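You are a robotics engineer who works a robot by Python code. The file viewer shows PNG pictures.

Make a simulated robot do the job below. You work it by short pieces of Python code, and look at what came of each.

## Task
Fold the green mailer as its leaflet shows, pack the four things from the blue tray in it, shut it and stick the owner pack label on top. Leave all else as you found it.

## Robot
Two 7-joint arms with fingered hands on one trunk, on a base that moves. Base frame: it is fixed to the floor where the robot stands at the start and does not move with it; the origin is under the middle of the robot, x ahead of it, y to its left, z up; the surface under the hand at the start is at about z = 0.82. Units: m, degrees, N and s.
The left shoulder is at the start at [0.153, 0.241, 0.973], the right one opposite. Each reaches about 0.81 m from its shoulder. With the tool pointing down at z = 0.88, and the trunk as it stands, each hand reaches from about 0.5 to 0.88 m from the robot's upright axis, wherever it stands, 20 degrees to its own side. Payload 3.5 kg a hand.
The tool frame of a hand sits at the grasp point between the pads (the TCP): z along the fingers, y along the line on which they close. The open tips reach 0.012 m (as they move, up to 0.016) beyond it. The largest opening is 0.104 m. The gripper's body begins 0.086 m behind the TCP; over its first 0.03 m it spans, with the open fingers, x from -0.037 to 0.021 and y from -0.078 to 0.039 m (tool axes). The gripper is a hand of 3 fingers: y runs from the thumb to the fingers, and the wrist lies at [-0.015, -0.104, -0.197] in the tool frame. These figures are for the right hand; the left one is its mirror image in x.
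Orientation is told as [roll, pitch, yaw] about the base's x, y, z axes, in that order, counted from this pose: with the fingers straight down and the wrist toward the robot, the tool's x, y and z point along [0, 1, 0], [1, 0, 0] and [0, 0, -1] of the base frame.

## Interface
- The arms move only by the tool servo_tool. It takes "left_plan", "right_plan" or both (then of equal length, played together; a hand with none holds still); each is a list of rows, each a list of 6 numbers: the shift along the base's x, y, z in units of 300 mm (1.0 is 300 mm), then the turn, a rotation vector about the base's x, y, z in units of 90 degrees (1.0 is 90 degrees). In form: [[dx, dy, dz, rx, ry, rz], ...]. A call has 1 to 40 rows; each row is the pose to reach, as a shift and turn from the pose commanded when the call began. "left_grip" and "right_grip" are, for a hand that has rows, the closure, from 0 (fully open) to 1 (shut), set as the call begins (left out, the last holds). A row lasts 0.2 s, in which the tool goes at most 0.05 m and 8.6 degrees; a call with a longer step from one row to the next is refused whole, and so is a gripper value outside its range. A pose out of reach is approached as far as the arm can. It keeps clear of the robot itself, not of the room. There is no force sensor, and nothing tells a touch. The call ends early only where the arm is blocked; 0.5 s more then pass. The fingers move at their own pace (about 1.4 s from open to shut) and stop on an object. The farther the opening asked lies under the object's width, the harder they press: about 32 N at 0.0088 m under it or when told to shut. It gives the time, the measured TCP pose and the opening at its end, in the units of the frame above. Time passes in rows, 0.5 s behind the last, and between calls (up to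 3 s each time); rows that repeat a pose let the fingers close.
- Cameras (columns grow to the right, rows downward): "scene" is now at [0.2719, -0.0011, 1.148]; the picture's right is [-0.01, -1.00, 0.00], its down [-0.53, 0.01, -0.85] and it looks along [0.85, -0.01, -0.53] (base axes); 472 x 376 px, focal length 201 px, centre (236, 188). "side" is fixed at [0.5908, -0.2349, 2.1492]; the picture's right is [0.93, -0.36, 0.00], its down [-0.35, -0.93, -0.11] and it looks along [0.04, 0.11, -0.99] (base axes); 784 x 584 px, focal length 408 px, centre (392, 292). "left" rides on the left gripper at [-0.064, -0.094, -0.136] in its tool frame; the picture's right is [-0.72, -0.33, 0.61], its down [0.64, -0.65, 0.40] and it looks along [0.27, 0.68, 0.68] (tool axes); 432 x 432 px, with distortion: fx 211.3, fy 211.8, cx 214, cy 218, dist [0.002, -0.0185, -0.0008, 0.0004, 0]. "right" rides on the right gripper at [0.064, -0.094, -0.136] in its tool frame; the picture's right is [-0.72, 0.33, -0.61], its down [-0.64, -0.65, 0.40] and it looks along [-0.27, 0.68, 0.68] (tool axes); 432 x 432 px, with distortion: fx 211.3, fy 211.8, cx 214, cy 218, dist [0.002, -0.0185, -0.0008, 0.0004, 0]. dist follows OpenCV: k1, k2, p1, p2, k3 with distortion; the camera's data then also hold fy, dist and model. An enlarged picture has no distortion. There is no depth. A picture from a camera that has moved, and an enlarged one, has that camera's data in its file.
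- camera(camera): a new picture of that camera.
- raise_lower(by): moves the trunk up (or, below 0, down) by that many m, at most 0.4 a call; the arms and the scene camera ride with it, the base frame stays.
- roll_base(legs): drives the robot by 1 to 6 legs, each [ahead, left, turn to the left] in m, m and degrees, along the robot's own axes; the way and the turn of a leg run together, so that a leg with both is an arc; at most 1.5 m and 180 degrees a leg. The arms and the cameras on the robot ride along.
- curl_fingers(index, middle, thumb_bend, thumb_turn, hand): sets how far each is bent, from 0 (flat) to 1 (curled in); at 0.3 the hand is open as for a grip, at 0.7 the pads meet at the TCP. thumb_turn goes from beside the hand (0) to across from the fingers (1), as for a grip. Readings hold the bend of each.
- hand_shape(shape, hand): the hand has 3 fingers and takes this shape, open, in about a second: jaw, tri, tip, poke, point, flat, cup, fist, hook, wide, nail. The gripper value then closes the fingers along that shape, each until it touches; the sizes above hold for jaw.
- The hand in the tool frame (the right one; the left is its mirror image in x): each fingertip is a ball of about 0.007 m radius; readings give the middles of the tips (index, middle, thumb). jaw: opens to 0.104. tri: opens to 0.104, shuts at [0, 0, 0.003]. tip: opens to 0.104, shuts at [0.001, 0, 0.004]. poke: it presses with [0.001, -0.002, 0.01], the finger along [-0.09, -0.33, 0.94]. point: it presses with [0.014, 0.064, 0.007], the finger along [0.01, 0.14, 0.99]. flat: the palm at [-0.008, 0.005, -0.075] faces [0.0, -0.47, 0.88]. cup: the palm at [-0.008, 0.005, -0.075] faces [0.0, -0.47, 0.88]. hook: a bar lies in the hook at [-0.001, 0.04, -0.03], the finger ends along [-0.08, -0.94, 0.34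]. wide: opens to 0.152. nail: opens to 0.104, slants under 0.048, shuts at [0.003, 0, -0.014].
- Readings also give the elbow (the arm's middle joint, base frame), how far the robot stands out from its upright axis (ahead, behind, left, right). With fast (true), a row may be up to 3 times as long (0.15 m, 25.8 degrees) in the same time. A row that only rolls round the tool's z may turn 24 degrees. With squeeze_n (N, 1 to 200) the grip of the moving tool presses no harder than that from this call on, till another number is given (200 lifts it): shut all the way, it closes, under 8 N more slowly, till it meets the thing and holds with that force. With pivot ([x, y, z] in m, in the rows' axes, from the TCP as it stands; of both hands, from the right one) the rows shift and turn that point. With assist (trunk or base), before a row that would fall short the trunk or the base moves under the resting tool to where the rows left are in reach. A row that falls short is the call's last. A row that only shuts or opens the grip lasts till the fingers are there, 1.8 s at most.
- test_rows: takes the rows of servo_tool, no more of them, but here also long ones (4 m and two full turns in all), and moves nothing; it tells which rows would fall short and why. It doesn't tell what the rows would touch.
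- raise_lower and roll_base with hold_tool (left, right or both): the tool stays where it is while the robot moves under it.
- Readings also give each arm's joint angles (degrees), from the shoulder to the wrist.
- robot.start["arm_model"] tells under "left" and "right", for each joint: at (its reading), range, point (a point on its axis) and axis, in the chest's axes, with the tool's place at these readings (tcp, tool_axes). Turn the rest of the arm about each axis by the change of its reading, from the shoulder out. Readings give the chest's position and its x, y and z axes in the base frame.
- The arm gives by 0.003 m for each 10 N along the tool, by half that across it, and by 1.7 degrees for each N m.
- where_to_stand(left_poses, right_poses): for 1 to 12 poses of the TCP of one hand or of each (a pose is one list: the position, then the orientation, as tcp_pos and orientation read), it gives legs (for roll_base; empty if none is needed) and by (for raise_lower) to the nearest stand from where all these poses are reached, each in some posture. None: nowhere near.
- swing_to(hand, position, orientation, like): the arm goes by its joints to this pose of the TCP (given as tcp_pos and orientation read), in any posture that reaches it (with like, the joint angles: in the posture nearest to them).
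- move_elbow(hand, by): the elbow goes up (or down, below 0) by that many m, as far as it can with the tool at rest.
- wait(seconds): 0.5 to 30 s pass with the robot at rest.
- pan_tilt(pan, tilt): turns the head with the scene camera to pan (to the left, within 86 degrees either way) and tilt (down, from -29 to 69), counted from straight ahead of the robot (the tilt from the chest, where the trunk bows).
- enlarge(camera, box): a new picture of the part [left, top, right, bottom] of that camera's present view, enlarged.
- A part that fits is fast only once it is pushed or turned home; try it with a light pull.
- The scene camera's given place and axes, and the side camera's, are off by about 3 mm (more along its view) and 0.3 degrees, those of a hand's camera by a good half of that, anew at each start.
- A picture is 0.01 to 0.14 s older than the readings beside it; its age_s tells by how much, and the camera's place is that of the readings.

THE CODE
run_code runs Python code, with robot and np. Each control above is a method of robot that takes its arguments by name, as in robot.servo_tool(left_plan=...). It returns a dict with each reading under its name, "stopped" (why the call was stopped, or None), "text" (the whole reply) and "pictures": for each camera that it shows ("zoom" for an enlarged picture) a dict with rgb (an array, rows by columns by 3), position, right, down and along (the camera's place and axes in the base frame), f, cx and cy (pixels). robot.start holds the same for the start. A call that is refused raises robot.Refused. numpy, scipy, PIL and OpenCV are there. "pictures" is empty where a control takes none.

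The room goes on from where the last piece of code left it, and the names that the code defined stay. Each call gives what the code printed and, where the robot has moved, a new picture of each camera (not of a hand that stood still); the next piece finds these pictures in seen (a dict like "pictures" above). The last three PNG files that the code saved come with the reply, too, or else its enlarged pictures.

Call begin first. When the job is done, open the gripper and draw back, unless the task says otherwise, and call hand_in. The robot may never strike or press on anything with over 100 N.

Request:
begin()

```text
The code runs in /workdir/runs/start0.
time_s: 0.0
left_tcp_pos: [0.4627, 0.2691, 1.1205]
left_orientation: [0.1, 0.0, 0.0]
left_grip_width: 0.1037
left_shape: jaw
left_bend: [0.3, 0.3, 0.3, 0.97]
left_fingertips: [[-0.006, 0.0593, 0.003], [0.0112, 0.0588, 0.0038], [-0.0003, -0.059, 0.0017]]
left_joint angles: [153.6, 53.5, -67.1, 103.6, 99.8, -115.2, 52.9]
left_elbow: [0.2945, 0.4708, 1.1137]
right_tcp_pos: [0.5517, -0.1501, 1.0236]
right_orientation: [0.0, 0.1, -0.1]
right_grip_width: 0.1033
right_shape: jaw
right_bend: [0.3, 0.3, 0.3, 0.97]
right_fingertips: [[0.0057, 0.0577, 0.003], [-0.0107, 0.0588, 0.0038], [-0.0008, -0.0593, 0.0026]]
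right_joint angles: [125.3, 32.9, -55.4, 106.7, 75.8, -115.2, 64.6]
right_elbow: [0.4093, -0.3812, 1.051]
trunk travel left (down, up): [-0.075, 0.679]
robot x, y, heading: [0.0019, 0.0012, 0.0]
stands out: [0.628, 0.24, 0.54, 0.457]
chest position: [0.1338, -0.0003, 0.9805]
chest axes: [[0.9282, 0.0, -0.3722], [0.0, 1.0, 0.0], [0.3722, 0.0, 0.9282]]
head pan, tilt: [-0.7, 32.1]
at 0 s; pictures: scene, right, left, side
```

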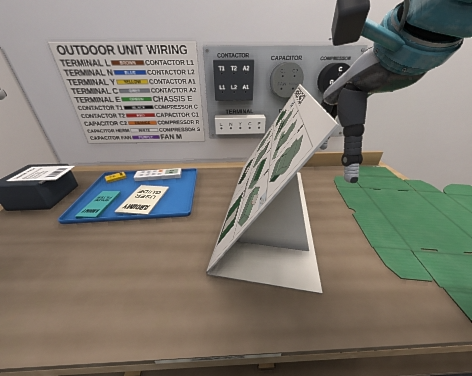

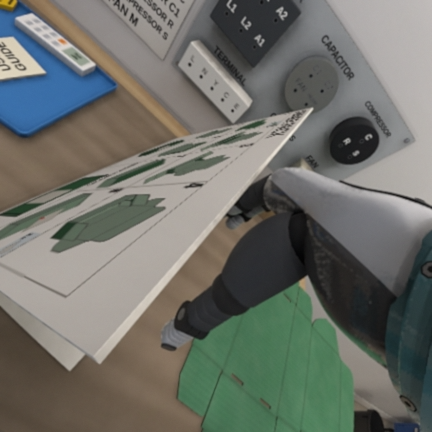

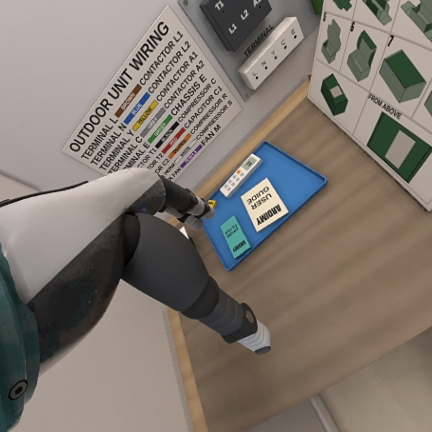

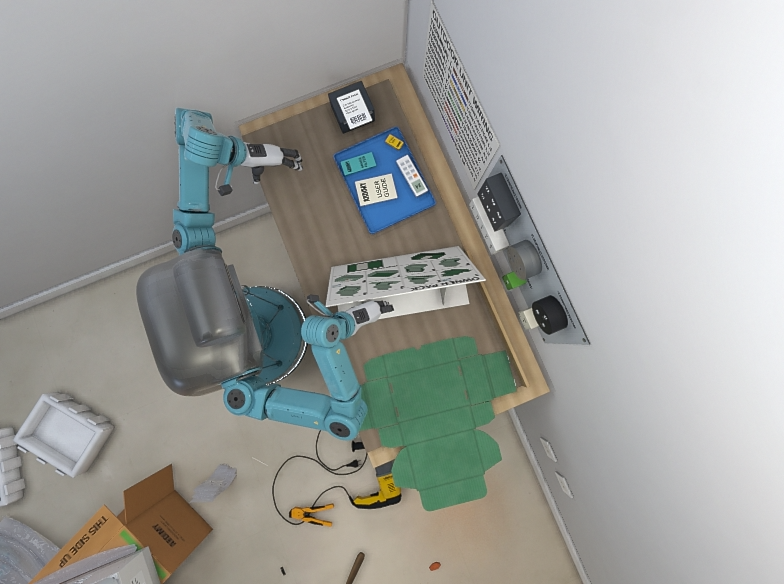

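```python
from PIL import Image
import json
def save(p,name):
    Image.fromarray(np.asarray(p['rgb']).astype(np.uint8)).save(name)
r=robot.enlarge(camera='side',box=[320,230,500,320]); save(r['pictures']['zoom'],'a.png')
r=robot.enlarge(camera='side',box=[340,320,540,520]); save(r['pictures']['zoom'],'b.png')
r=robot.enlarge(camera='side',box=[310,70,460,240]); save(r['pictures']['zoom'],'c.png')
print({k:(v if k!='rgb' else v.shape) for k,v in r['pictures']['zoom'].items()})
print(robot.start.keys())
print(robot.start['arm_model'])
```

```text
{'position': array([ 0.5908, -0.2349,  2.1492]), 'right': array([ 0.9346, -0.3557,  0.    ]), 'down': array([-0.3533, -0.9285, -0.1143]), 'along': array([ 0.0406,  0.1068, -0.9934]), 'f': 1402.9, 'cx': 416.0, 'cy': 762.6, 'age_s': 0.093, 'rgb': (584, 784, 3)}
dict_keys(['stopped', 'text', 'time_s', 'left_tcp_pos', 'left_orientation', 'left_grip_width', 'left_shape', 'left_bend', 'left_fingertips', 'left_joint angles', 'left_elbow', 'right_tcp_pos', 'right_orientation', 'right_grip_width', 'right_shape', 'right_bend', 'right_fingertips', 'right_joint angles', 'right_elbow', 'trunk travel left (down, up)', 'robot x, y, heading', 'stands out', 'chest position', 'chest axes', 'head pan, tilt', 'pictures', 'arm_model'])
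{'left': {'at': [153.62, 53.49, -67.11, 103.61, 99.81, -115.17, 52.92], 'range': [[-66.0, 170.0], [-23.0, 147.0], [-147.0, 147.0], [2.0, 144.0], [-164.0, 164.0], [-115.0, 115.0], [-172.0, 172.0]], 'point': [[0.02, 0.1735, 0.0], [0.02, 0.2405, 0.0], [0.0439, 0.3132, 0.0482], [0.0992, 0.4672, 0.1848], [0.0992, 0.4216, 0.2666], [0.0839, 0.2849, 0.3966], [0.1309, 0.2849, 0.3682]], 'axis': [[0.0, -1.0, 0.0], [-0.8958, 0.0, 0.4444], [-0.2644, -0.8037, -0.5331], [0.9642, -0.2314, -0.1294], [0.0811, 0.722, -0.6872], [-0.4129, -0.6032, -0.6824], [-0.8555, -0.0001, 0.5178]], 'slides': [False, False, False, False, False, False, False], 'tcp': [0.2541, 0.2698, 0.2523], 'tool_axes': [[-0.0003, 1.0, -0.0002], [0.9284, 0.0004, 0.3716], [0.3716, -0.0001, -0.9284]]}, 'right': {'at': [125.34, 32.88, -55.35, 106.73, 75.81, -115.16, 64.61], 'range': [[-66.0, 170.0], [-23.0, 147.0], [-147.0, 147.0], [2.0, 144.0], [-164.0, 164.0], [-115.0, 115.0], [-172.0, 172.0]], 'point': [[0.02, -0.1735, 0.0], [0.02, -0.2405, 0.0], [0.082, -0.2896, 0.044], [0.2276, -0.3844, 0.1673], [0.2322, -0.3208, 0.2357], [0.2013, -0.1659, 0.3402], [0.2484, -0.1659, 0.3117]], 'axis': [[0.0, -1.0, 0.0], [0.5784, 0.0, -0.8157], [0.685, -0.5429, 0.4858], [-0.7276, -0.4774, 0.4925], [-0.1633, 0.8179, 0.5517], [0.4676, -0.4282, 0.7733], [0.8557, -0.0001, -0.5174]], 'slides': [False, False, False, False, False, False, False], 'tcp': [0.3716, -0.1509, 0.1959], 'tool_axes': [[-0.0003, 1.0, -0.0006], [0.9282, 0.0005, 0.372], [0.372, -0.0005, -0.9282]]}}
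at 0 s; pictures: a.png, b.png, c.png
```

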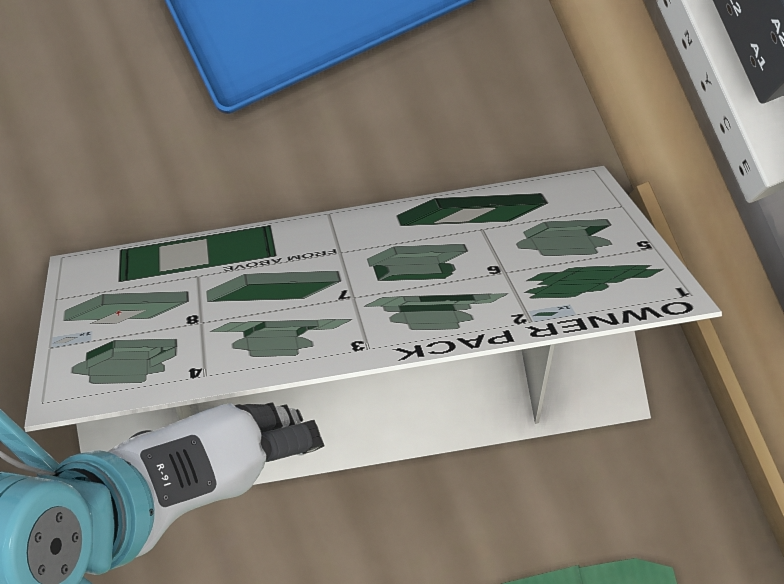

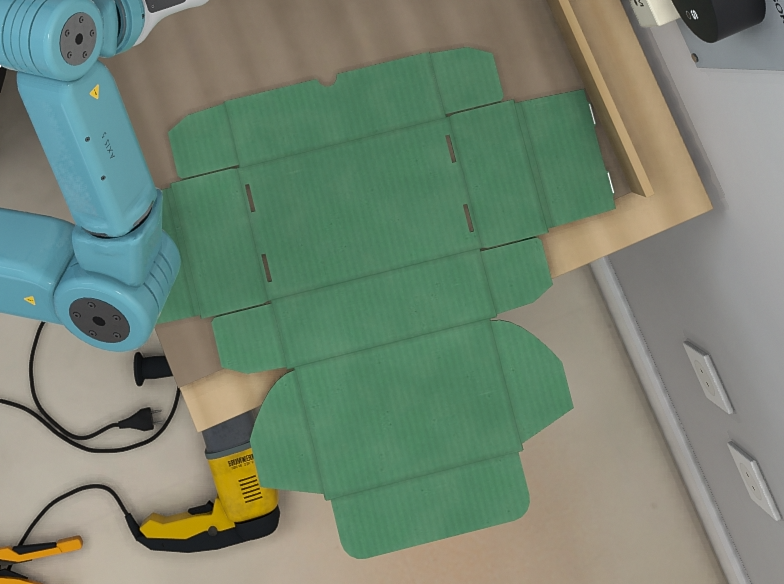

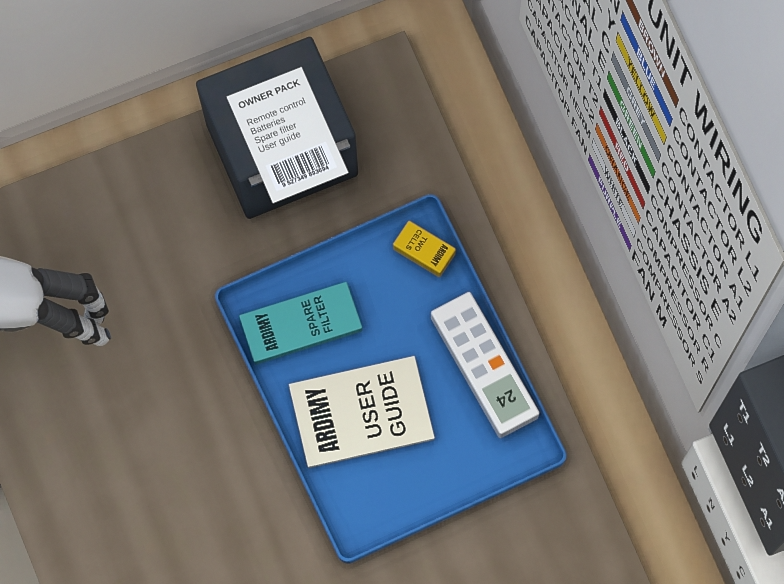

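```python
import cv2
from scipy.spatial.transform import Rotation as Rot
R0=np.array([[0,1,0],[1,0,0],[0,0,-1.]]).T
def ori2R(o): return Rot.from_euler('xyz',o,degrees=True).as_matrix()@R0
def R2ori(R): return Rot.from_matrix(R@R0.T).as_euler('xyz',degrees=True)
def ray(p,u,v):
    if p.get('dist') is not None:
        K=np.array([[p['f'],0,p['cx']],[0,p.get('fy',p['f']),p['cy']],[0,0,1.]])
        x,y=cv2.undistortPoints(np.array([[[u,v]]],float),K,np.array(p['dist'],float))[0,0]
    else:
        x=(u-p['cx'])/p['f']; y=(v-p['cy'])/p['f']
    d=np.array(p['along'])+x*np.array(p['right'])+y*np.array(p['down'])
    return np.array(p['position'],float),d/np.linalg.norm(d)
def onz(p,u,v,z):
    o,d=ray(p,u,v); return o+d*(z-o[2])/d[2]
def tri(*obs):
    A=np.zeros((3,3));b=np.zeros(3);rs=[]
    for p,u,v in obs:
        o,d=ray(p,u,v);M=np.eye(3)-np.outer(d,d);A+=M;b+=M@o;rs.append((o,M))
    X=np.linalg.solve(A,b)
    return X,[round(float(np.linalg.norm(M@(X-o))),4) for o,M in rs]
def proj(p,X):
    X=np.asarray(X,float)-np.array(p['position'])
    z=X@np.array(p['along']); x=X@np.array(p['right'])/z; y=X@np.array(p['down'])/z
    if p.get('dist') is not None:
        k1,k2,p1,p2,k3=p['dist']; r2=x*x+y*y; q=1+k1*r2+k2*r2*r2
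        x,y=x*q+2*p1*x*y+p2*(r2+2*x*x), y*q+p1*(r2+2*y*y)+2*p2*x*y
    return np.stack([p['cx']+p['f']*x,p['cy']+p.get('fy',p['f'])*y],-1)
np.set_printoptions(precision=4,suppress=True,linewidth=160)
S=robot.start['pictures']
print({k:v for k,v in S['left'].items() if k!='rgb'})
sc,sd=S['scene'],S['side']
for a,b in [((207,271),(331,267)),((300,84),(486,280))]:
    print(tri((sc,*a),(sd,*b)))
print(tri((sc,322,292),(sd,340,316)))
# tray corners
print(tri((sc,59,221),(sd,335,157)),tri((sc,191,213),(sd,371,234)))
for uv in [(366,363),(474,337),(516,388),(486,497),(425,512),(550,392),(375,466),(240,124),(404,63)]:
    print(uv,onz(sd,*uv,0.82))
```

```text
{'position': array([0.3705, 0.2056, 1.2554]), 'right': array([-0.325 , -0.7199, -0.6132]), 'down': array([-0.6539,  0.6396, -0.4042]), 'along': array([ 0.6832,  0.2696, -0.6786]), 'f': 211.3, 'cx': 214.0, 'cy': 218.0, 'fy': 211.8, 'dist': array([ 0.002 , -0.0185, -0.0008,  0.0004,  0.    ]), 'model': 'radial', 'age_s': 0.042}
(array([0.4884, 0.0486, 0.8458]), [0.0029, 0.0029])
(array([ 0.8731, -0.1798,  1.0984]), [0.0003, 0.0003])
(array([ 0.4529, -0.1207,  0.8549]), [0.0154, 0.0154])
(array([0.6276, 0.4007, 0.8388]), [0.0003, 0.0003]) (array([0.6481, 0.105 , 0.8432]), [0.0034, 0.0034])
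(366, 363) [ 0.4854 -0.2768  0.82  ]
(474, 337) [ 0.8409 -0.3233  0.82  ]
(516, 388) [ 0.9052 -0.5208  0.82  ]
(486, 497) [ 0.6899 -0.7929  0.82  ]
(425, 512) [ 0.4973 -0.7667  0.82  ]
(550, 392) [ 1.0016 -0.5709  0.82  ]
(375, 466) [ 0.401  -0.5844  0.82  ]
(240, 124) [0.3634 0.6375 0.82  ]
(404, 63) [0.9715 0.6476 0.82  ]
at 0 s; pictures: none, as the robot has not moved
```

```python
st={'last':robot.start}
def upd(r):
    if 'left_tcp_pos' in r: st['last']=r
    return r
def pose(h):
    r=st['last']; return np.array(r[h+'_tcp_pos'],float),ori2R(r[h+'_orientation'])
cmd={h:pose(h) for h in ('left','right')}
def sync(h=None):
    for k in ([h] if h else ['left','right']): cmd[k]=pose(k)
def brief(r):
    s='t=%.1f stopped=%s'%(r['time_s'],r['stopped'])
    for h in ('left','right'):
        s+='\n %s %s %s w=%.4f q=%s'%(h,np.array(r[h+'_tcp_pos']),np.array(r[h+'_orientation']),r[h+'_grip_width'],np.array(r[h+'_joint angles']))
    print(s)
def mkrows(h,wps,step=0.03,astep=7.5,start=None):
    p0,Ra=cmd[h] if start is None else start
    rows=[];pp,Rp=p0,Ra
    for p,R in wps:
        p=np.array(p,float)
        if R is None: R=Rp
        R=np.array(R,float)
        if R.shape==(3,): R=ori2R(R)
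        rv=Rot.from_matrix(R@Rp.T).as_rotvec()
        n=max(1,int(np.ceil(max(np.linalg.norm(p-pp)/step,np.degrees(np.linalg.norm(rv))/astep)-1e-6)))
        for i in range(1,n+1):
            pi=pp+(p-pp)*i/n; Ri=Rot.from_rotvec(rv*i/n).as_matrix()@Rp
            rows.append((pi,Ri))
        pp,Rp=p,R
    return rows
def enc(rows,start):
    p0,Ra=start
    return [list(map(float,np.r_[(p-p0)/0.3,Rot.from_matrix(R@Ra.T).as_rotvec()/(np.pi/2)])) for p,R in rows]
def test(h,wps,**k):
    rows=mkrows(h,wps,**k)
    if len(rows)>40: rows=[rows[int(i)] for i in np.linspace(0,len(rows)-1,40)]
    r=robot.test_rows(**{h+'_plan':enc(rows,cmd[h])}); print(r['text']); return r
test('left',[([0.60,0.25,1.12],[0,-15,-80])])
print(robot.where_to_stand(left_poses=[[0.60,0.25,1.12,0,-15,-80]])['text'])
```

```text
every row is in reach
left fingertips at the last pose, as now bent (base frame): [[0.605, 0.194, 1.132], [0.622, 0.195, 1.131], [0.591, 0.306, 1.103]]
legs: [[0.075, 0.075, 0.0]]
by: 0.1
at 0 s; pictures: scene, side
```

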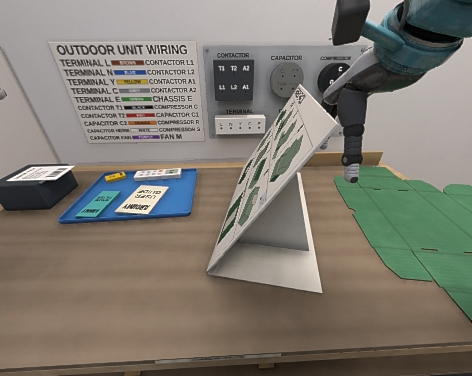

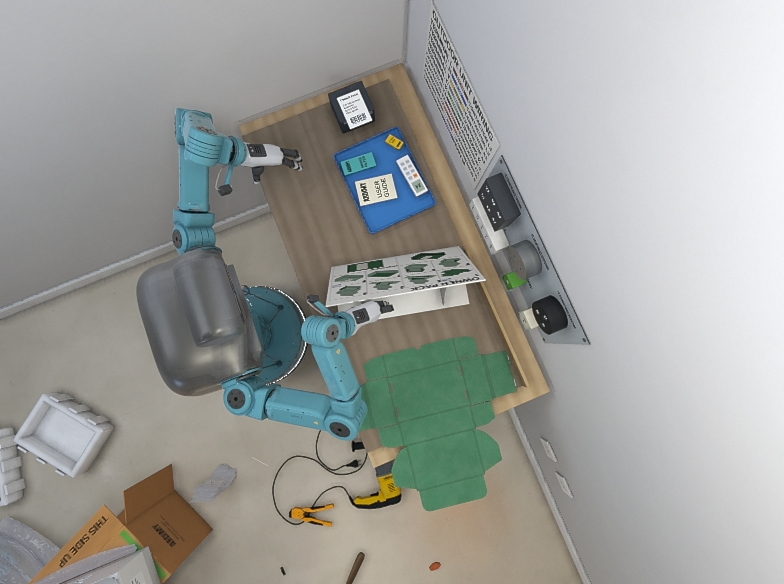

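```python
def go(left=None,right=None,lg=None,rg=None,step=0.03,astep=7.5,hold=0,quiet=False,**kw):
    R={}
    for h,w in (('left',left),('right',right)):
        if w is not None: R[h]=mkrows(h,w,step,astep)
    n=max(len(v) for v in R.values())
    for h in R:
        R[h]=R[h]+[R[h][-1]]*(n+hold-len(R[h]))
    n+=hold
    return play(R,lg,rg,quiet,**kw)
def play(R,lg=None,rg=None,quiet=False,**kw):
    n=len(list(R.values())[0])
    for i in range(0,n,40):
        a=dict(kw)
        for h in R: a[h+'_plan']=enc(R[h][i:i+40],cmd[h])
        if i==0:
            if lg is not None: a['left_grip']=lg
            if rg is not None: a['right_grip']=rg
        r=upd(robot.servo_tool(**a))
        if r['stopped']:
            print('STOPPED',r['text']); sync(); break
        for h in R: cmd[h]=R[h][i:i+40][-1]
    for h in R:
        e=pose(h)[0]-cmd[h][0]
        if np.linalg.norm(e)>0.003 : print(h,'err',e)
    if not quiet: brief(r)
    return r
def zoom(cam,box,name=None):
    p=robot.enlarge(camera=cam,box=[int(b) for b in box])['pictures']['zoom']
    if name: save(p,name)
    return p
def cam(c): return robot.camera(camera=c)['pictures'][c]
r=go(left=[([0.60,0.25,1.12],[0,-15,-80])])
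print(r['text'])
```

```text
t=2.6 stopped=None
 left [0.6018 0.2504 1.1194] [ -0.3 -15.  -80. ] w=0.1037 q=[ 133.8   34.4  -53.5   43.6  117.4 -108.4  -44.6]
 right [ 0.552  -0.1505  1.0235] [ 0.   0.1 -0.1] w=0.1033 q=[ 124.8   33.   -55.6  106.9   75.6 -114.9   64.6]
time_s: 2.6
left_tcp_pos: [0.6018, 0.2504, 1.1194]
left_orientation: [-0.3, -15.0, -80.0]
left_grip_width: 0.1037
left_shape: jaw
left_bend: [0.3, 0.3, 0.3, 0.97]
left_fingertips: [[-0.006, 0.0593, 0.003], [0.0112, 0.0588, 0.0038], [-0.0003, -0.059, 0.0017]]
left_joint angles: [133.8, 34.4, -53.5, 43.6, 117.4, -108.4, -44.6]
left_elbow: [0.3879, 0.3907, 1.0886]
right_tcp_pos: [0.552, -0.1505, 1.0235]
right_orientation: [0.0, 0.1, -0.1]
right_grip_width: 0.1033
right_shape: jaw
right_bend: [0.3, 0.3, 0.3, 0.97]
right_fingertips: [[0.0057, 0.0577, 0.003], [-0.0107, 0.0588, 0.0038], [-0.0008, -0.0593, 0.0026]]
right_joint angles: [124.8, 33.0, -55.6, 106.9, 75.6, -114.9, 64.6]
right_elbow: [0.406, -0.387, 1.0526]
left joints allow a turn about the tool's z of: [10.0, -170.0]
trunk travel left (down, up): [-0.075, 0.679]
robot x, y, heading: [0.0019, 0.0012, 0.0]
stands out: [0.649, 0.24, 0.472, 0.458]
chest position: [0.1318, -0.0015, 0.9841]
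chest axes: [[0.9294, 0.0001, -0.369], [0.0, 1.0, 0.0004], [0.369, -0.0004, 0.9294]]
head pan, tilt: [-0.7, 32.1]
at 3 s; pictures: scene, left, side
```

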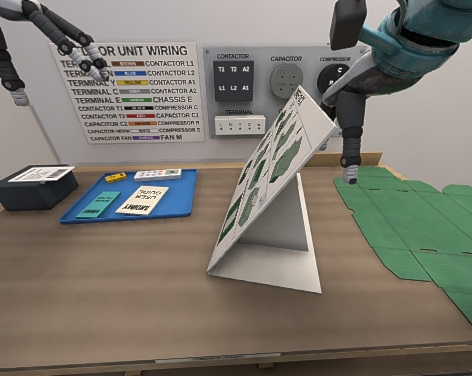

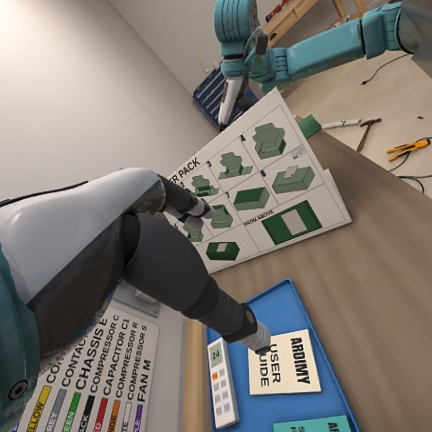

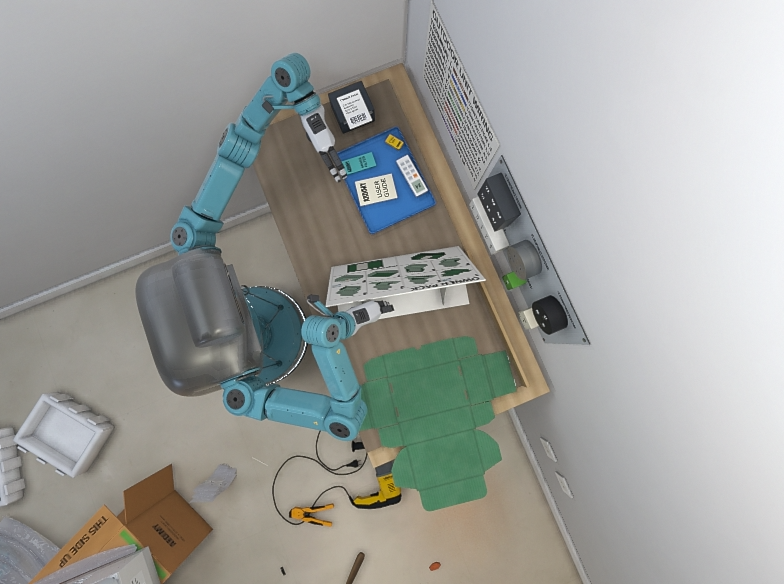

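```python
r=go(left=[([0.72,0.24,1.06],[0,-5,-60])])
```

```text
left err [-0.0409  0.0029  0.0194]
t=4.2 stopped=None
 left [0.6791 0.2429 1.0794] [ -0.6  -8.4 -66.6] w=0.1037 q=[ 140.3   16.5  -73.3    7.5  114.1 -103.3  -59.2]
 right [ 0.5514 -0.15    1.0239] [ 0.   0.1 -0.1] w=0.1033 q=[ 124.6   33.1  -55.6  107.    75.5 -114.7   64.6]
at 4 s; pictures: scene, left, side
```

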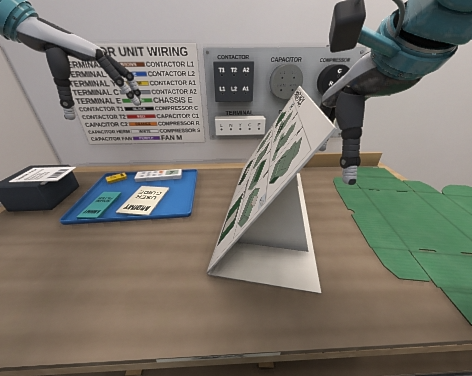

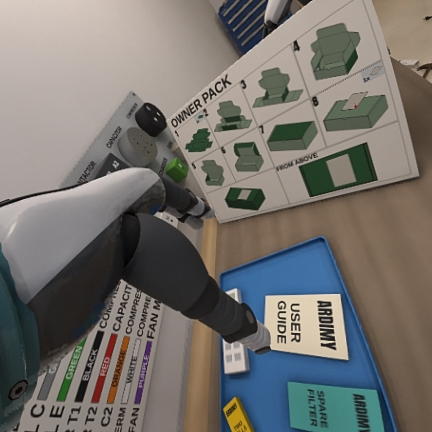

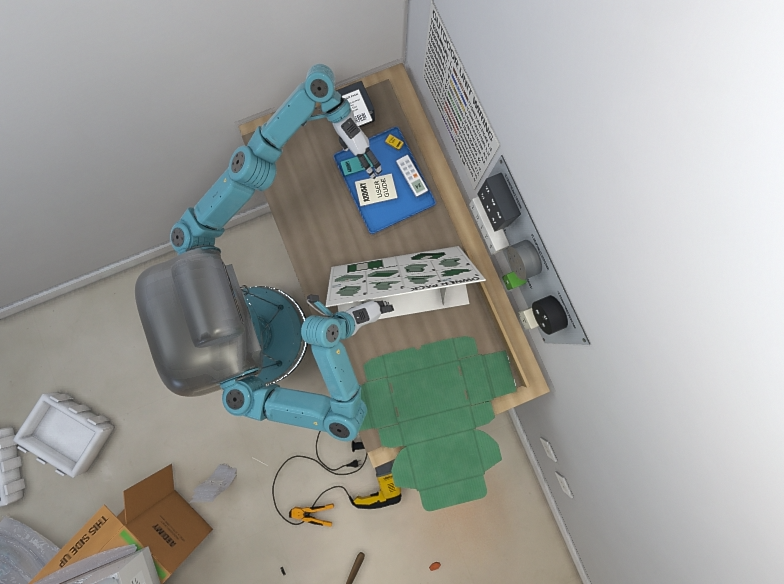

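```python
sync()
L=seen['left']; sd=seen['side']
print(r['text'][-400:])
cs=[tri((L,168,122),(sd,486,280)),tri((L,419,176),(sd,331,267)),tri((L,219,222),(sd,458,247))]
print(cs)
TL,BR,BL=[c[0] for c in cs]
TR=TL+BR-BL
def rect(p,A,B,C,W,H):
    # A top-left, B top-right, C bottom-left
    u,v=np.meshgrid(np.linspace(0,1,W),np.linspace(0,1,H))
    X=A+u[...,None]*(B-A)+v[...,None]*(C-A)
    m=proj(p,X).astype(np.float32)
    return cv2.remap(np.asarray(p['rgb']).astype(np.uint8),m[...,0],m[...,1],cv2.INTER_CUBIC)
def leaf(u0,u1,v0,v1,W,H):
    f=lambda u,v:TL+u*(TR-TL)+v*(BL-TL)
    m=proj(L,np.array([f(u0,v0),f(u1,v0),f(u0,v1),f(u1,v1)]))
    box=[max(0,m[:,0].min()-2),max(0,m[:,1].min()-2),min(432,m[:,0].max()+2),min(432,m[:,1].max()+2)]
    p=zoom('left',box)
    return rect(p,f(u0,v0),f(u1,v0),f(u0,v1),W,H)
ims=[[leaf(i/4,(i+1)/4,j/3,(j+1)/3,400,400) for i in range(4)] for j in range(3)]
Image.fromarray(np.vstack([np.hstack(x) for x in ims])).save('a.png')
```

```text
, 75.5, -114.7, 64.6]
right_elbow: [0.406, -0.387, 1.0526]
left joints allow a turn about the tool's z of: [0.0, 0.0]
trunk travel left (down, up): [-0.075, 0.679]
robot x, y, heading: [0.0019, 0.0012, 0.0]
stands out: [0.726, 0.24, 0.424, 0.458]
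chest position: [0.1308, 0.0009, 0.9836]
chest axes: [[0.9303, 0.0, -0.3669], [0.0, 1.0, -0.0001], [0.3669, 0.0001, 0.9303]]
head pan, tilt: [-0.7, 32.1]
[(array([ 0.8727, -0.1803,  1.0911]), [0.0027, 0.0027]), (array([0.4893, 0.0522, 0.8418]), [0.001, 0.001]), (array([ 0.8976, -0.0331,  0.8424]), [0.0004, 0.0004])]
at 4 s; pictures: a.png
```

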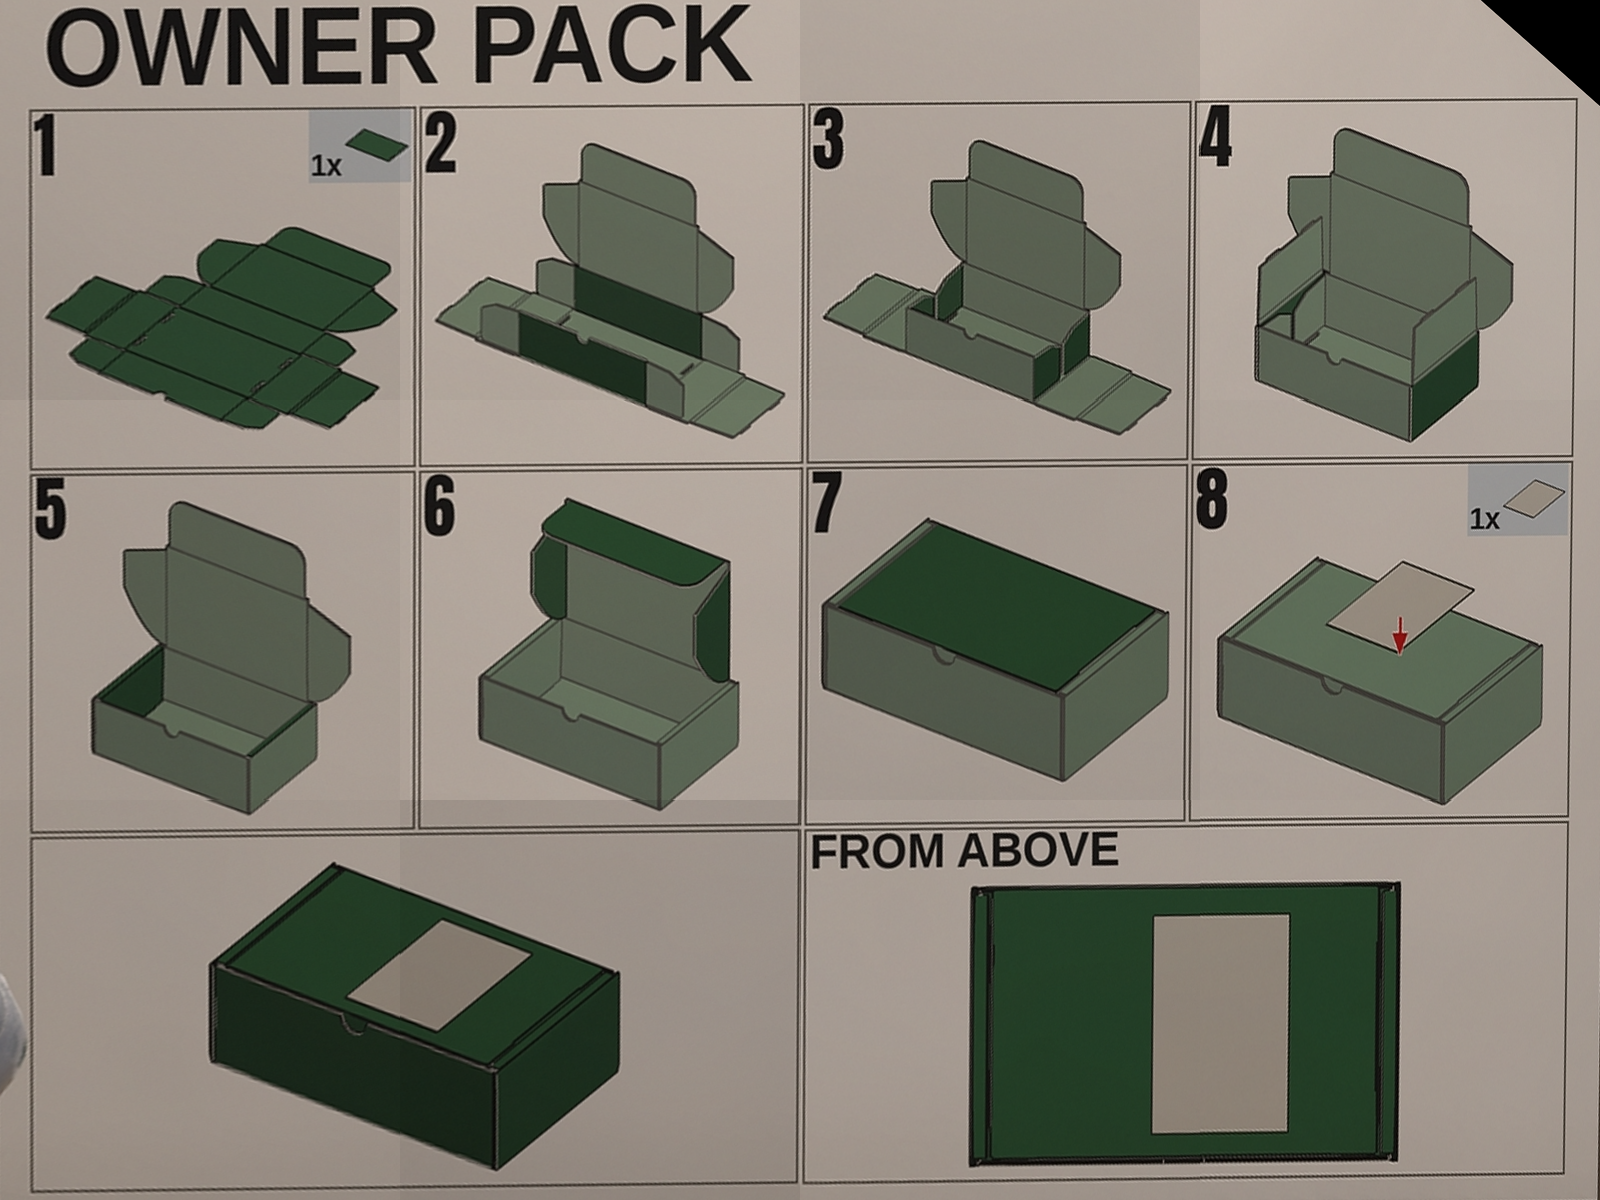

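```python
r=go(left=[([0.55,0.27,1.12],[0,0,-20])],right=[([0.552,-0.21,1.06],[0,0,0]),([0.50,-0.25,1.15],[0,0,0])])
r=upd(robot.pan_tilt(pan=-45,tilt=35))
```

```text
left err [ 0.1291 -0.0255 -0.0393]
right err [ 0.0516  0.0787 -0.1149]
t=4.9 stopped=None
 left [0.6791 0.2445 1.0807] [ -0.4  -7.9 -65.8] w=0.1037 q=[ 141.3   13.5  -74.2    1.1  113.1 -104.2  -61.9]
 right [ 0.5516 -0.1713  1.0351] [0.  0.2 0. ] w=0.1033 q=[ 127.4   36.8  -57.5  106.2   78.4 -112.8   62.2]
at 6 s; pictures: scene, right, side
```

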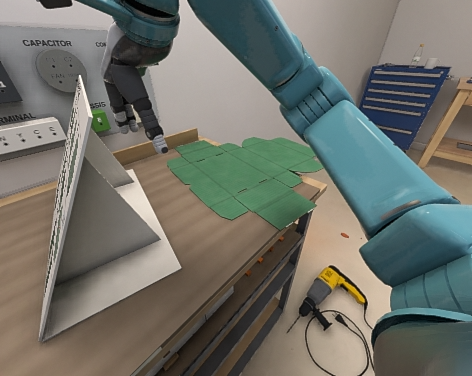

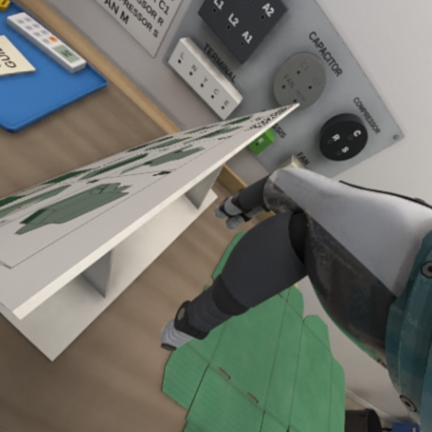

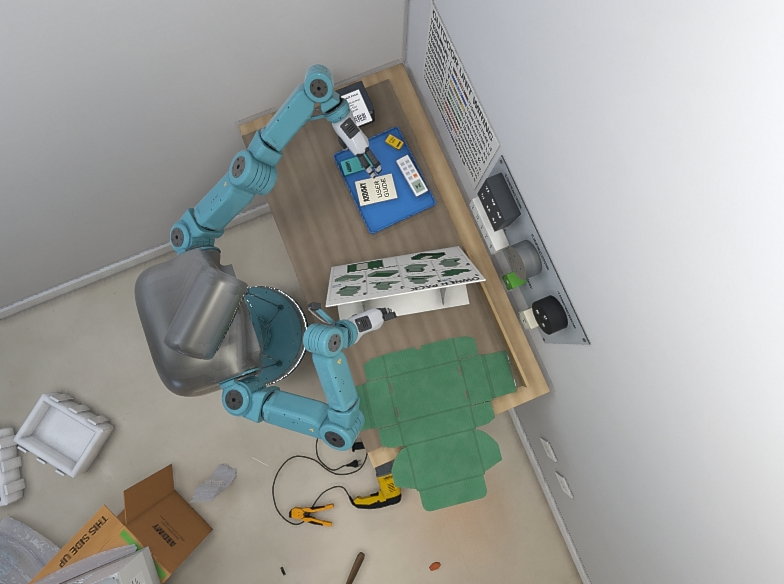

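```python
sync()
t=test('left',[([0.55,0.27,1.12],[0,0,-20])])
try:
    r=upd(robot.swing_to(hand='left',position=[0.55,0.27,1.14],orientation=[0,0,-10],like=[150,50,-65,90,100,-110,40]))
    brief(r); print(r.keys())
except robot.Refused as e: print(e)
sync()
```

```text
left hand would fall short: row 1, 2, 3, 4, 5, 6, 7 (row 1: joint 4 at its end (1 is at the shoulder); short by 0.019 m and 6.0 degrees; another posture of the arm reaches the last pose; with assist the robot looks for a place from which the rows are in reach)
left fingertips at the last pose, as now bent (base frame): [[0.602, 0.243, 1.117], [0.609, 0.259, 1.116], [0.494, 0.289, 1.117]]
t=9.1 stopped=None
 left [0.5495 0.2699 1.1399] [ 0.1  0.1 -9.7] w=0.1037 q=[ 152.2   46.7  -75.6   83.6   95.8 -104.1   30.8]
 right [ 0.5524 -0.172   1.0368] [ 0.   0.1 -0.1] w=0.1033 q=[ 127.2   36.9  -57.5  106.2   78.2 -112.7   62. ]
dict_keys(['stopped', 'text', 'time_s', 'left_tcp_pos', 'left_orientation', 'left_grip_width', 'left_shape', 'left_bend', 'left_fingertips', 'left_joint angles', 'left_elbow', 'right_tcp_pos', 'right_orientation', 'right_grip_width', 'right_shape', 'right_bend', 'right_fingertips', 'right_joint angles', 'right_elbow', 'trunk travel left (down, up)', 'robot x, y, heading', 'stands out', 'chest position', 'chest axes', 'head pan, tilt', 'pictures'])
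at 9 s; pictures: scene, left, side
```

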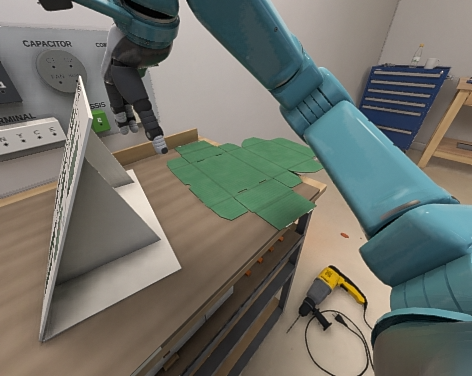

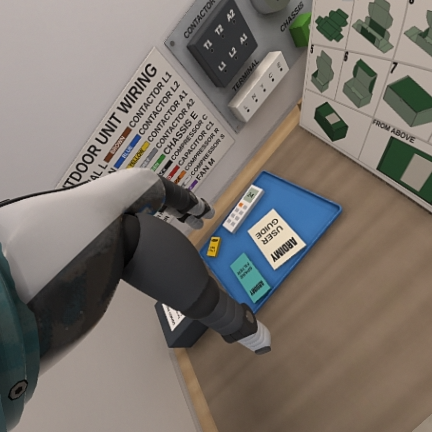

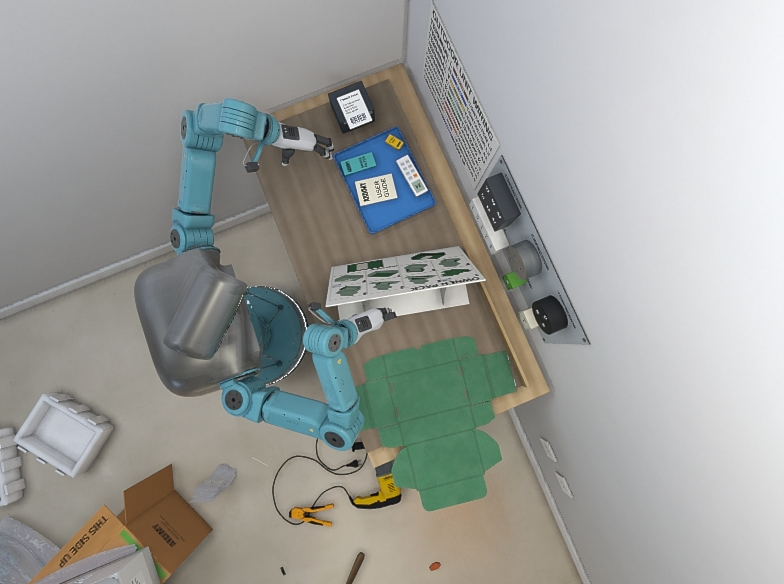

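```python
def play(R,lg=None,rg=None,quiet=False,**kw):
    n=len(list(R.values())[0])
    for i in range(0,n,40):
        a=dict(kw)
        for h in R: a[h+'_plan']=enc(R[h][i:i+40],cmd[h])
        if i==0:
            if lg is not None: a['left_grip']=lg
            if rg is not None: a['right_grip']=rg
        r=upd(robot.servo_tool(**a))
        extra=[l for l in r['text'].split('\n') if not l.startswith(('left_','right_','time_s','left joints','right joints','trunk travel','robot x','stands out','chest','head pan'))]
        if extra: print('EXTRA',extra)
        bad=bool(r['stopped'])
        for h in R:
            cmd[h]=R[h][i:i+40][-1]
            e=pose(h)[0]-cmd[h][0]; ea=np.degrees(Rot.from_matrix(pose(h)[1]@cmd[h][1].T).magnitude())
            if np.linalg.norm(e)>0.0025 or ea>1.5: print(h,'err',e,round(ea,1))
            if np.linalg.norm(e)>0.012 or ea>6: bad=True
        if bad:
            sync(); st['bad']=True; brief(r); raise RuntimeError('move fell short / stopped: %s'%r['stopped'])
    if not quiet: brief(r)
    return r
r=upd(robot.raise_lower(by=0.22)); sync(); print(r['text'])
r=go(right=[([0.55,-0.30,1.28],[0,0,0])])
r=upd(robot.pan_tilt(pan=-45,tilt=45))
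```

```text
time_s: 12.6
left_tcp_pos: [0.5509, 0.2701, 1.3569]
left_orientation: [-0.1, 0.1, -10.1]
left_grip_width: 0.1037
left_shape: jaw
left_bend: [0.3, 0.3, 0.3, 0.97]
left_fingertips: [[-0.006, 0.0593, 0.003], [0.0112, 0.0588, 0.0038], [-0.0003, -0.059, 0.0017]]
left_joint angles: [120.0, 30.1, -47.2, 62.2, 66.7, -112.0, 15.4]
left_elbow: [0.3107, 0.3733, 1.3228]
right_tcp_pos: [0.5531, -0.1708, 1.255]
right_orientation: [0.0, 0.2, -0.1]
right_grip_width: 0.1033
right_shape: jaw
right_bend: [0.3, 0.3, 0.3, 0.97]
right_fingertips: [[0.0057, 0.0577, 0.003], [-0.0107, 0.0588, 0.0038], [-0.0008, -0.0593, 0.0026]]
right_joint angles: [103.3, 25.2, -46.8, 87.2, 57.9, -113.9, 44.2]
right_elbow: [0.3446, -0.3497, 1.2514]
trunk travel left (down, up): [-0.299, 0.455]
robot x, y, heading: [0.002, 0.0012, 0.0]
stands out: [0.629, 0.24, 0.448, 0.427]
chest position: [0.0458, -0.0004, 1.2055]
chest axes: [[0.9917, 0.0, -0.1285], [0.0, 1.0, -0.0001], [0.1285, 0.0001, 0.9917]]
head pan, tilt: [-45.0, 35.0]
right err [-0.0025  0.      0.0004] 0.1
t=14.0 stopped=None
 left [0.5497 0.2703 1.3604] [ -0.1   0.  -10.1] w=0.1037 q=[ 120.    29.4  -45.8   61.7   65.4 -112.8   15. ]
 right [ 0.5475 -0.3     1.2804] [ 0.1  0.  -0.1] w=0.1033 q=[ 114.9   45.   -59.9   82.5   73.9 -103.4   32. ]
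at 15 s; pictures: scene, right, left, side
```

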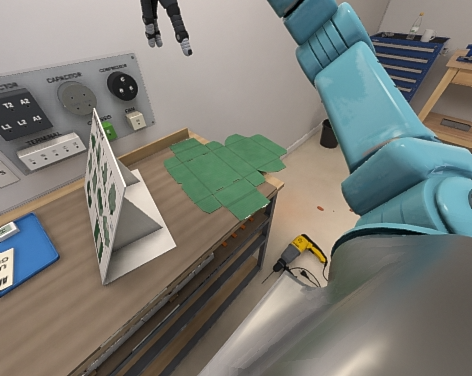

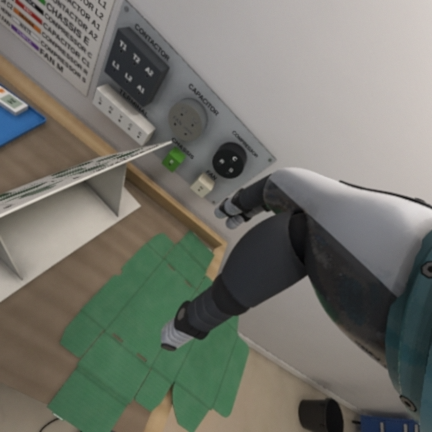

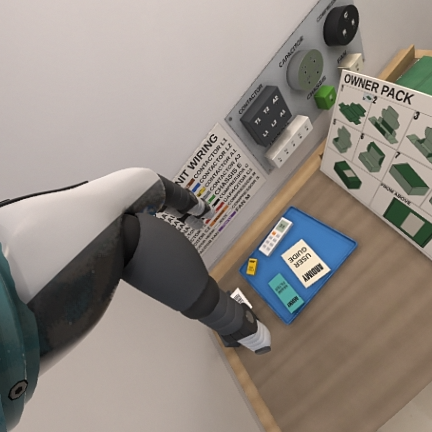

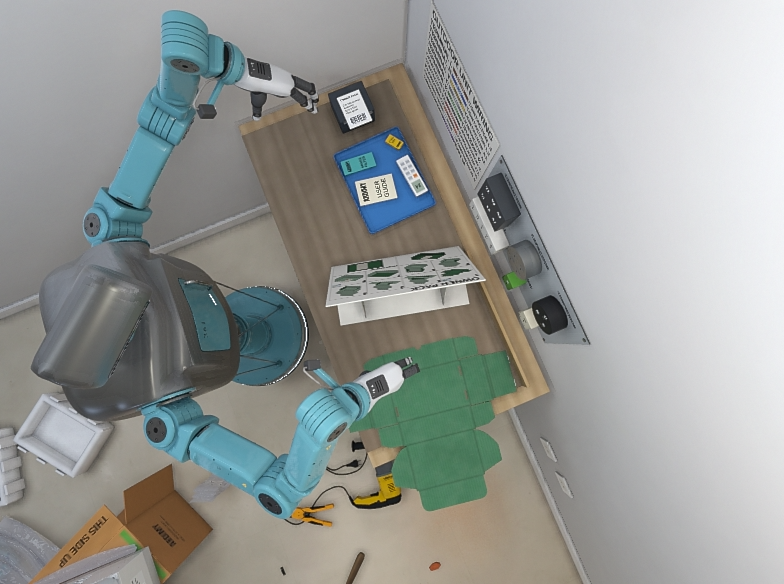

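```python
r=go(right=[([0.45,-0.28,1.28],[0,0,0])])
Z1=zoom('side',[340,320,540,520],'a.png')
Z2=zoom('scene',[155,120,295,230],'b.png')
Z3=zoom('right',[20,190,260,432],'c.png')
```

```text
t=16.3 stopped=None
 left [0.55   0.2701 1.3601] [ -0.1   0.1 -10.1] w=0.1037 q=[ 120.1   29.4  -45.8   61.6   65.4 -112.8   14.9]
 right [ 0.4489 -0.2792  1.2796] [-0.1  0.  -0.2] w=0.1033 q=[ 125.7   56.3  -68.2  106.    89.1 -105.3   48.7]
at 16 s; pictures: scene, right, side, a.png, b.png, c.png
```

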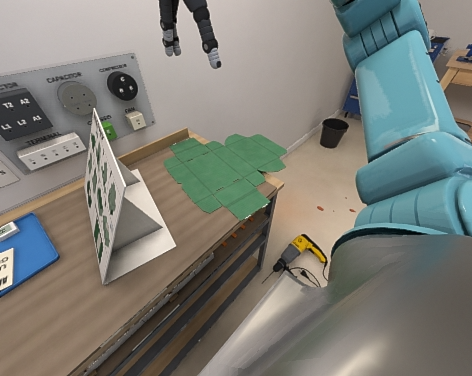

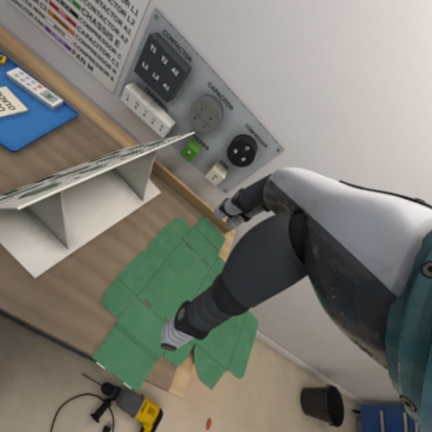

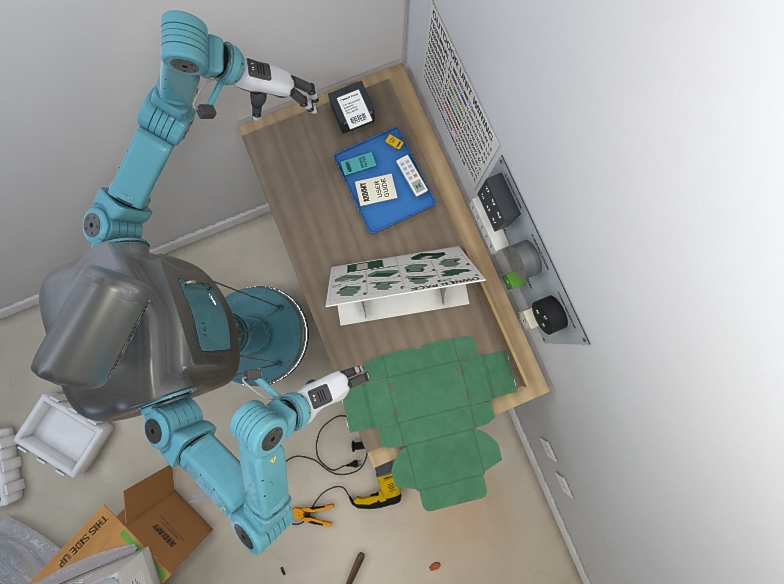

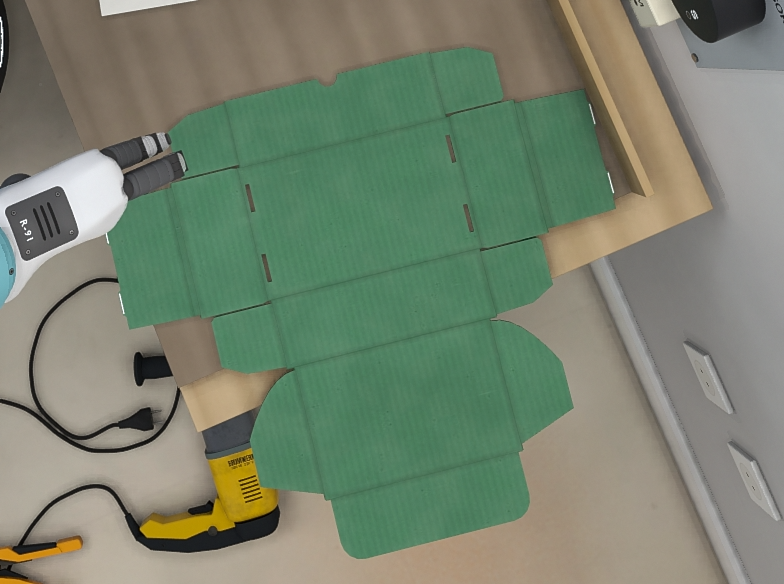

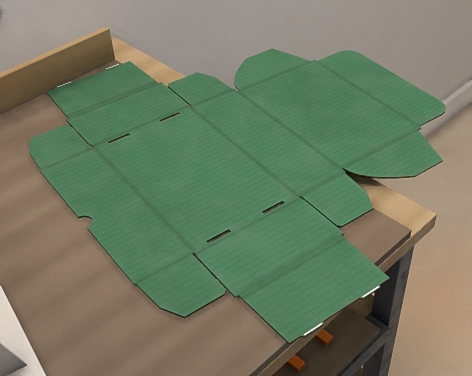

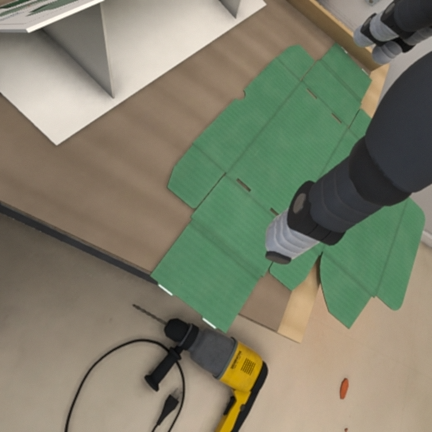

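```python
print(tri((Z1,250.5,198),(Z2,218,236),(Z3,243,184)))
print(tri((Z1,450.5,148),(Z2,119,138),(Z3,313,93)))
print(tri((Z1,130,328),(Z2,389,278),(Z3,225,331)))
print(tri((Z1,326,84),(Z2,90,217),(Z3,245,95)))
print('board corner',tri((Z1,179,386),(Z2,411,232)))
print('table corner',tri((Z1,199,431),(Z2,437,215),(Z3,302,341)))
print('fence end top',tri((Z1,652,194),(Z2,110,27)))
print('lid corner',tri((Z1,573,408),(Z2,273,49)),tri((Z1,264,488),(Z2,443,160),(Z3,348,328)))
from PIL import ImageDraw
def ortho(p,x0,x1,y0,y1,z,s=1500,name=None,grid=0.05,T=None):
    # picture: up=+x, left=+y (in frame T)
    W=int((y1-y0)*s);H=int((x1-x0)*s)
    yy,xx=np.meshgrid(y1-np.arange(W)/s,x1-np.arange(H)/s)
    X=np.stack([xx,yy,np.full_like(xx,z)],-1)
    if T is not None: X=X@T[1].T+T[0]
    m=proj(p,X).astype(np.float32)
    im=Image.fromarray(cv2.remap(np.asarray(p['rgb']).astype(np.uint8),m[...,0],m[...,1],cv2.INTER_CUBIC))
    d=ImageDraw.Draw(im,'RGBA')
    if grid:
        for x in np.arange(np.ceil(x0/grid)*grid,x1,grid):
            v=(x1-x)*s; d.line([0,v,W,v],fill=(255,255,0,60)); d.text((2,v),'%.2f'%x,fill=(255,255,0,255))
        for y in np.arange(np.ceil(y0/grid)*grid,y1,grid):
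            u=(y1-y)*s; d.line([u,0,u,H],fill=(255,255,0,60)); d.text((u+2,2),'%.2f'%y,fill=(255,255,0,255))
    if name: im.save(name)
    return im
ortho(Z1,0.33,1.02,-0.82,-0.22,0.842,name='a.png')
```

```text
(array([ 0.5352, -0.3793,  0.8377]), [0.0022, 0.001, 0.0027])
(array([ 0.7568, -0.4084,  0.8371]), [0.0037, 0.0026, 0.0053])
(array([ 0.367 , -0.4608,  0.8395]), [0.0027, 0.0019, 0.0031])
(array([ 0.6563, -0.2962,  0.8424]), [0.004, 0.0031, 0.0055])
board corner (array([ 0.3933, -0.5347,  0.8328]), [0.0013, 0.0013])
table corner (array([ 0.3964, -0.5903,  0.8227]), [0.0032, 0.0029, 0.0048])
fence end top (array([ 0.9289, -0.5214,  0.8782]), [0.0035, 0.0035])
lid corner (array([ 0.777 , -0.7047,  0.831 ]), [0.0006, 0.0006]) (array([ 0.441 , -0.6636,  0.8337]), [0.0015, 0.001, 0.0011])
at 16 s; pictures: a.png
```

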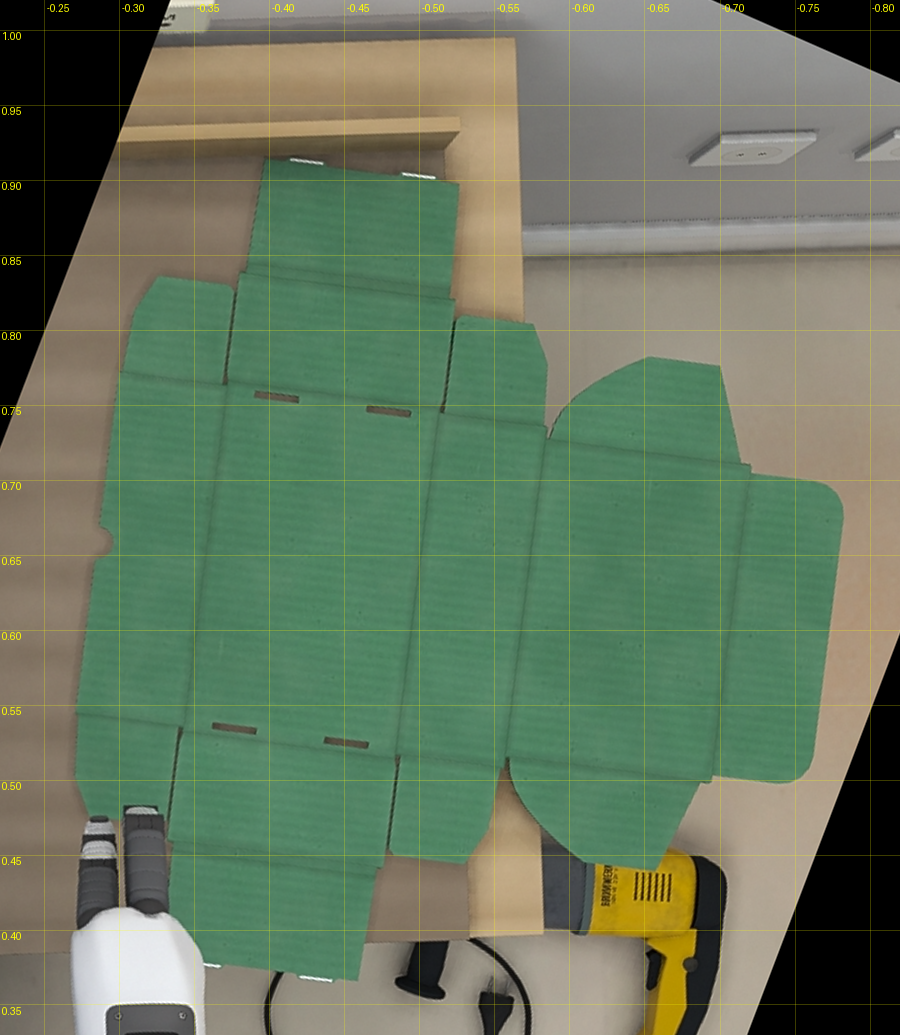

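```python
sd=seen['side']
Zf=zoom('side',[200,360,420,560])
ortho(Zf,-0.6,0.6,-1.1,-0.2,0.01,s=700,name='b.png',grid=0.1)
for uv in [(340,324),(469,304)]: print(onz(sd,*uv,0.84))
def Rz(a): return Rot.from_euler('z',a,degrees=True).as_matrix()
sl=[onz(Z1,*uv,0.84) for uv in [(250.5,198),(266.5,267.5),(450.5,148),(468.5,217.5)]]
c=np.mean(sl,0); d=(sl[2]+sl[3]-sl[0]-sl[1])/2; a=np.degrees(np.arctan2(d[1],d[0])); print(c,d,np.linalg.norm(d),a)
T0=(c,Rz(a))
Za=zoom('side',[400,330,530,450]); Zb=zoom('side',[410,410,520,520])
ortho(Za,-0.02,0.29,-0.16,0.16,0,s=3000,name='a.png',grid=0.02,T=T0)
ortho(Zb,-0.04,0.2,-0.37,-0.1,0,s=3000,name='c.png',grid=0.02,T=T0)
```

```text
[ 0.4522 -0.1313  0.84  ]
[ 0.8619 -0.2185  0.84  ]
[ 0.6409 -0.4279  0.84  ] [ 0.2212 -0.0279  0.    ] 0.22293965627070209 -7.17840164524279
at 16 s; pictures: b.png, a.png, c.png
```

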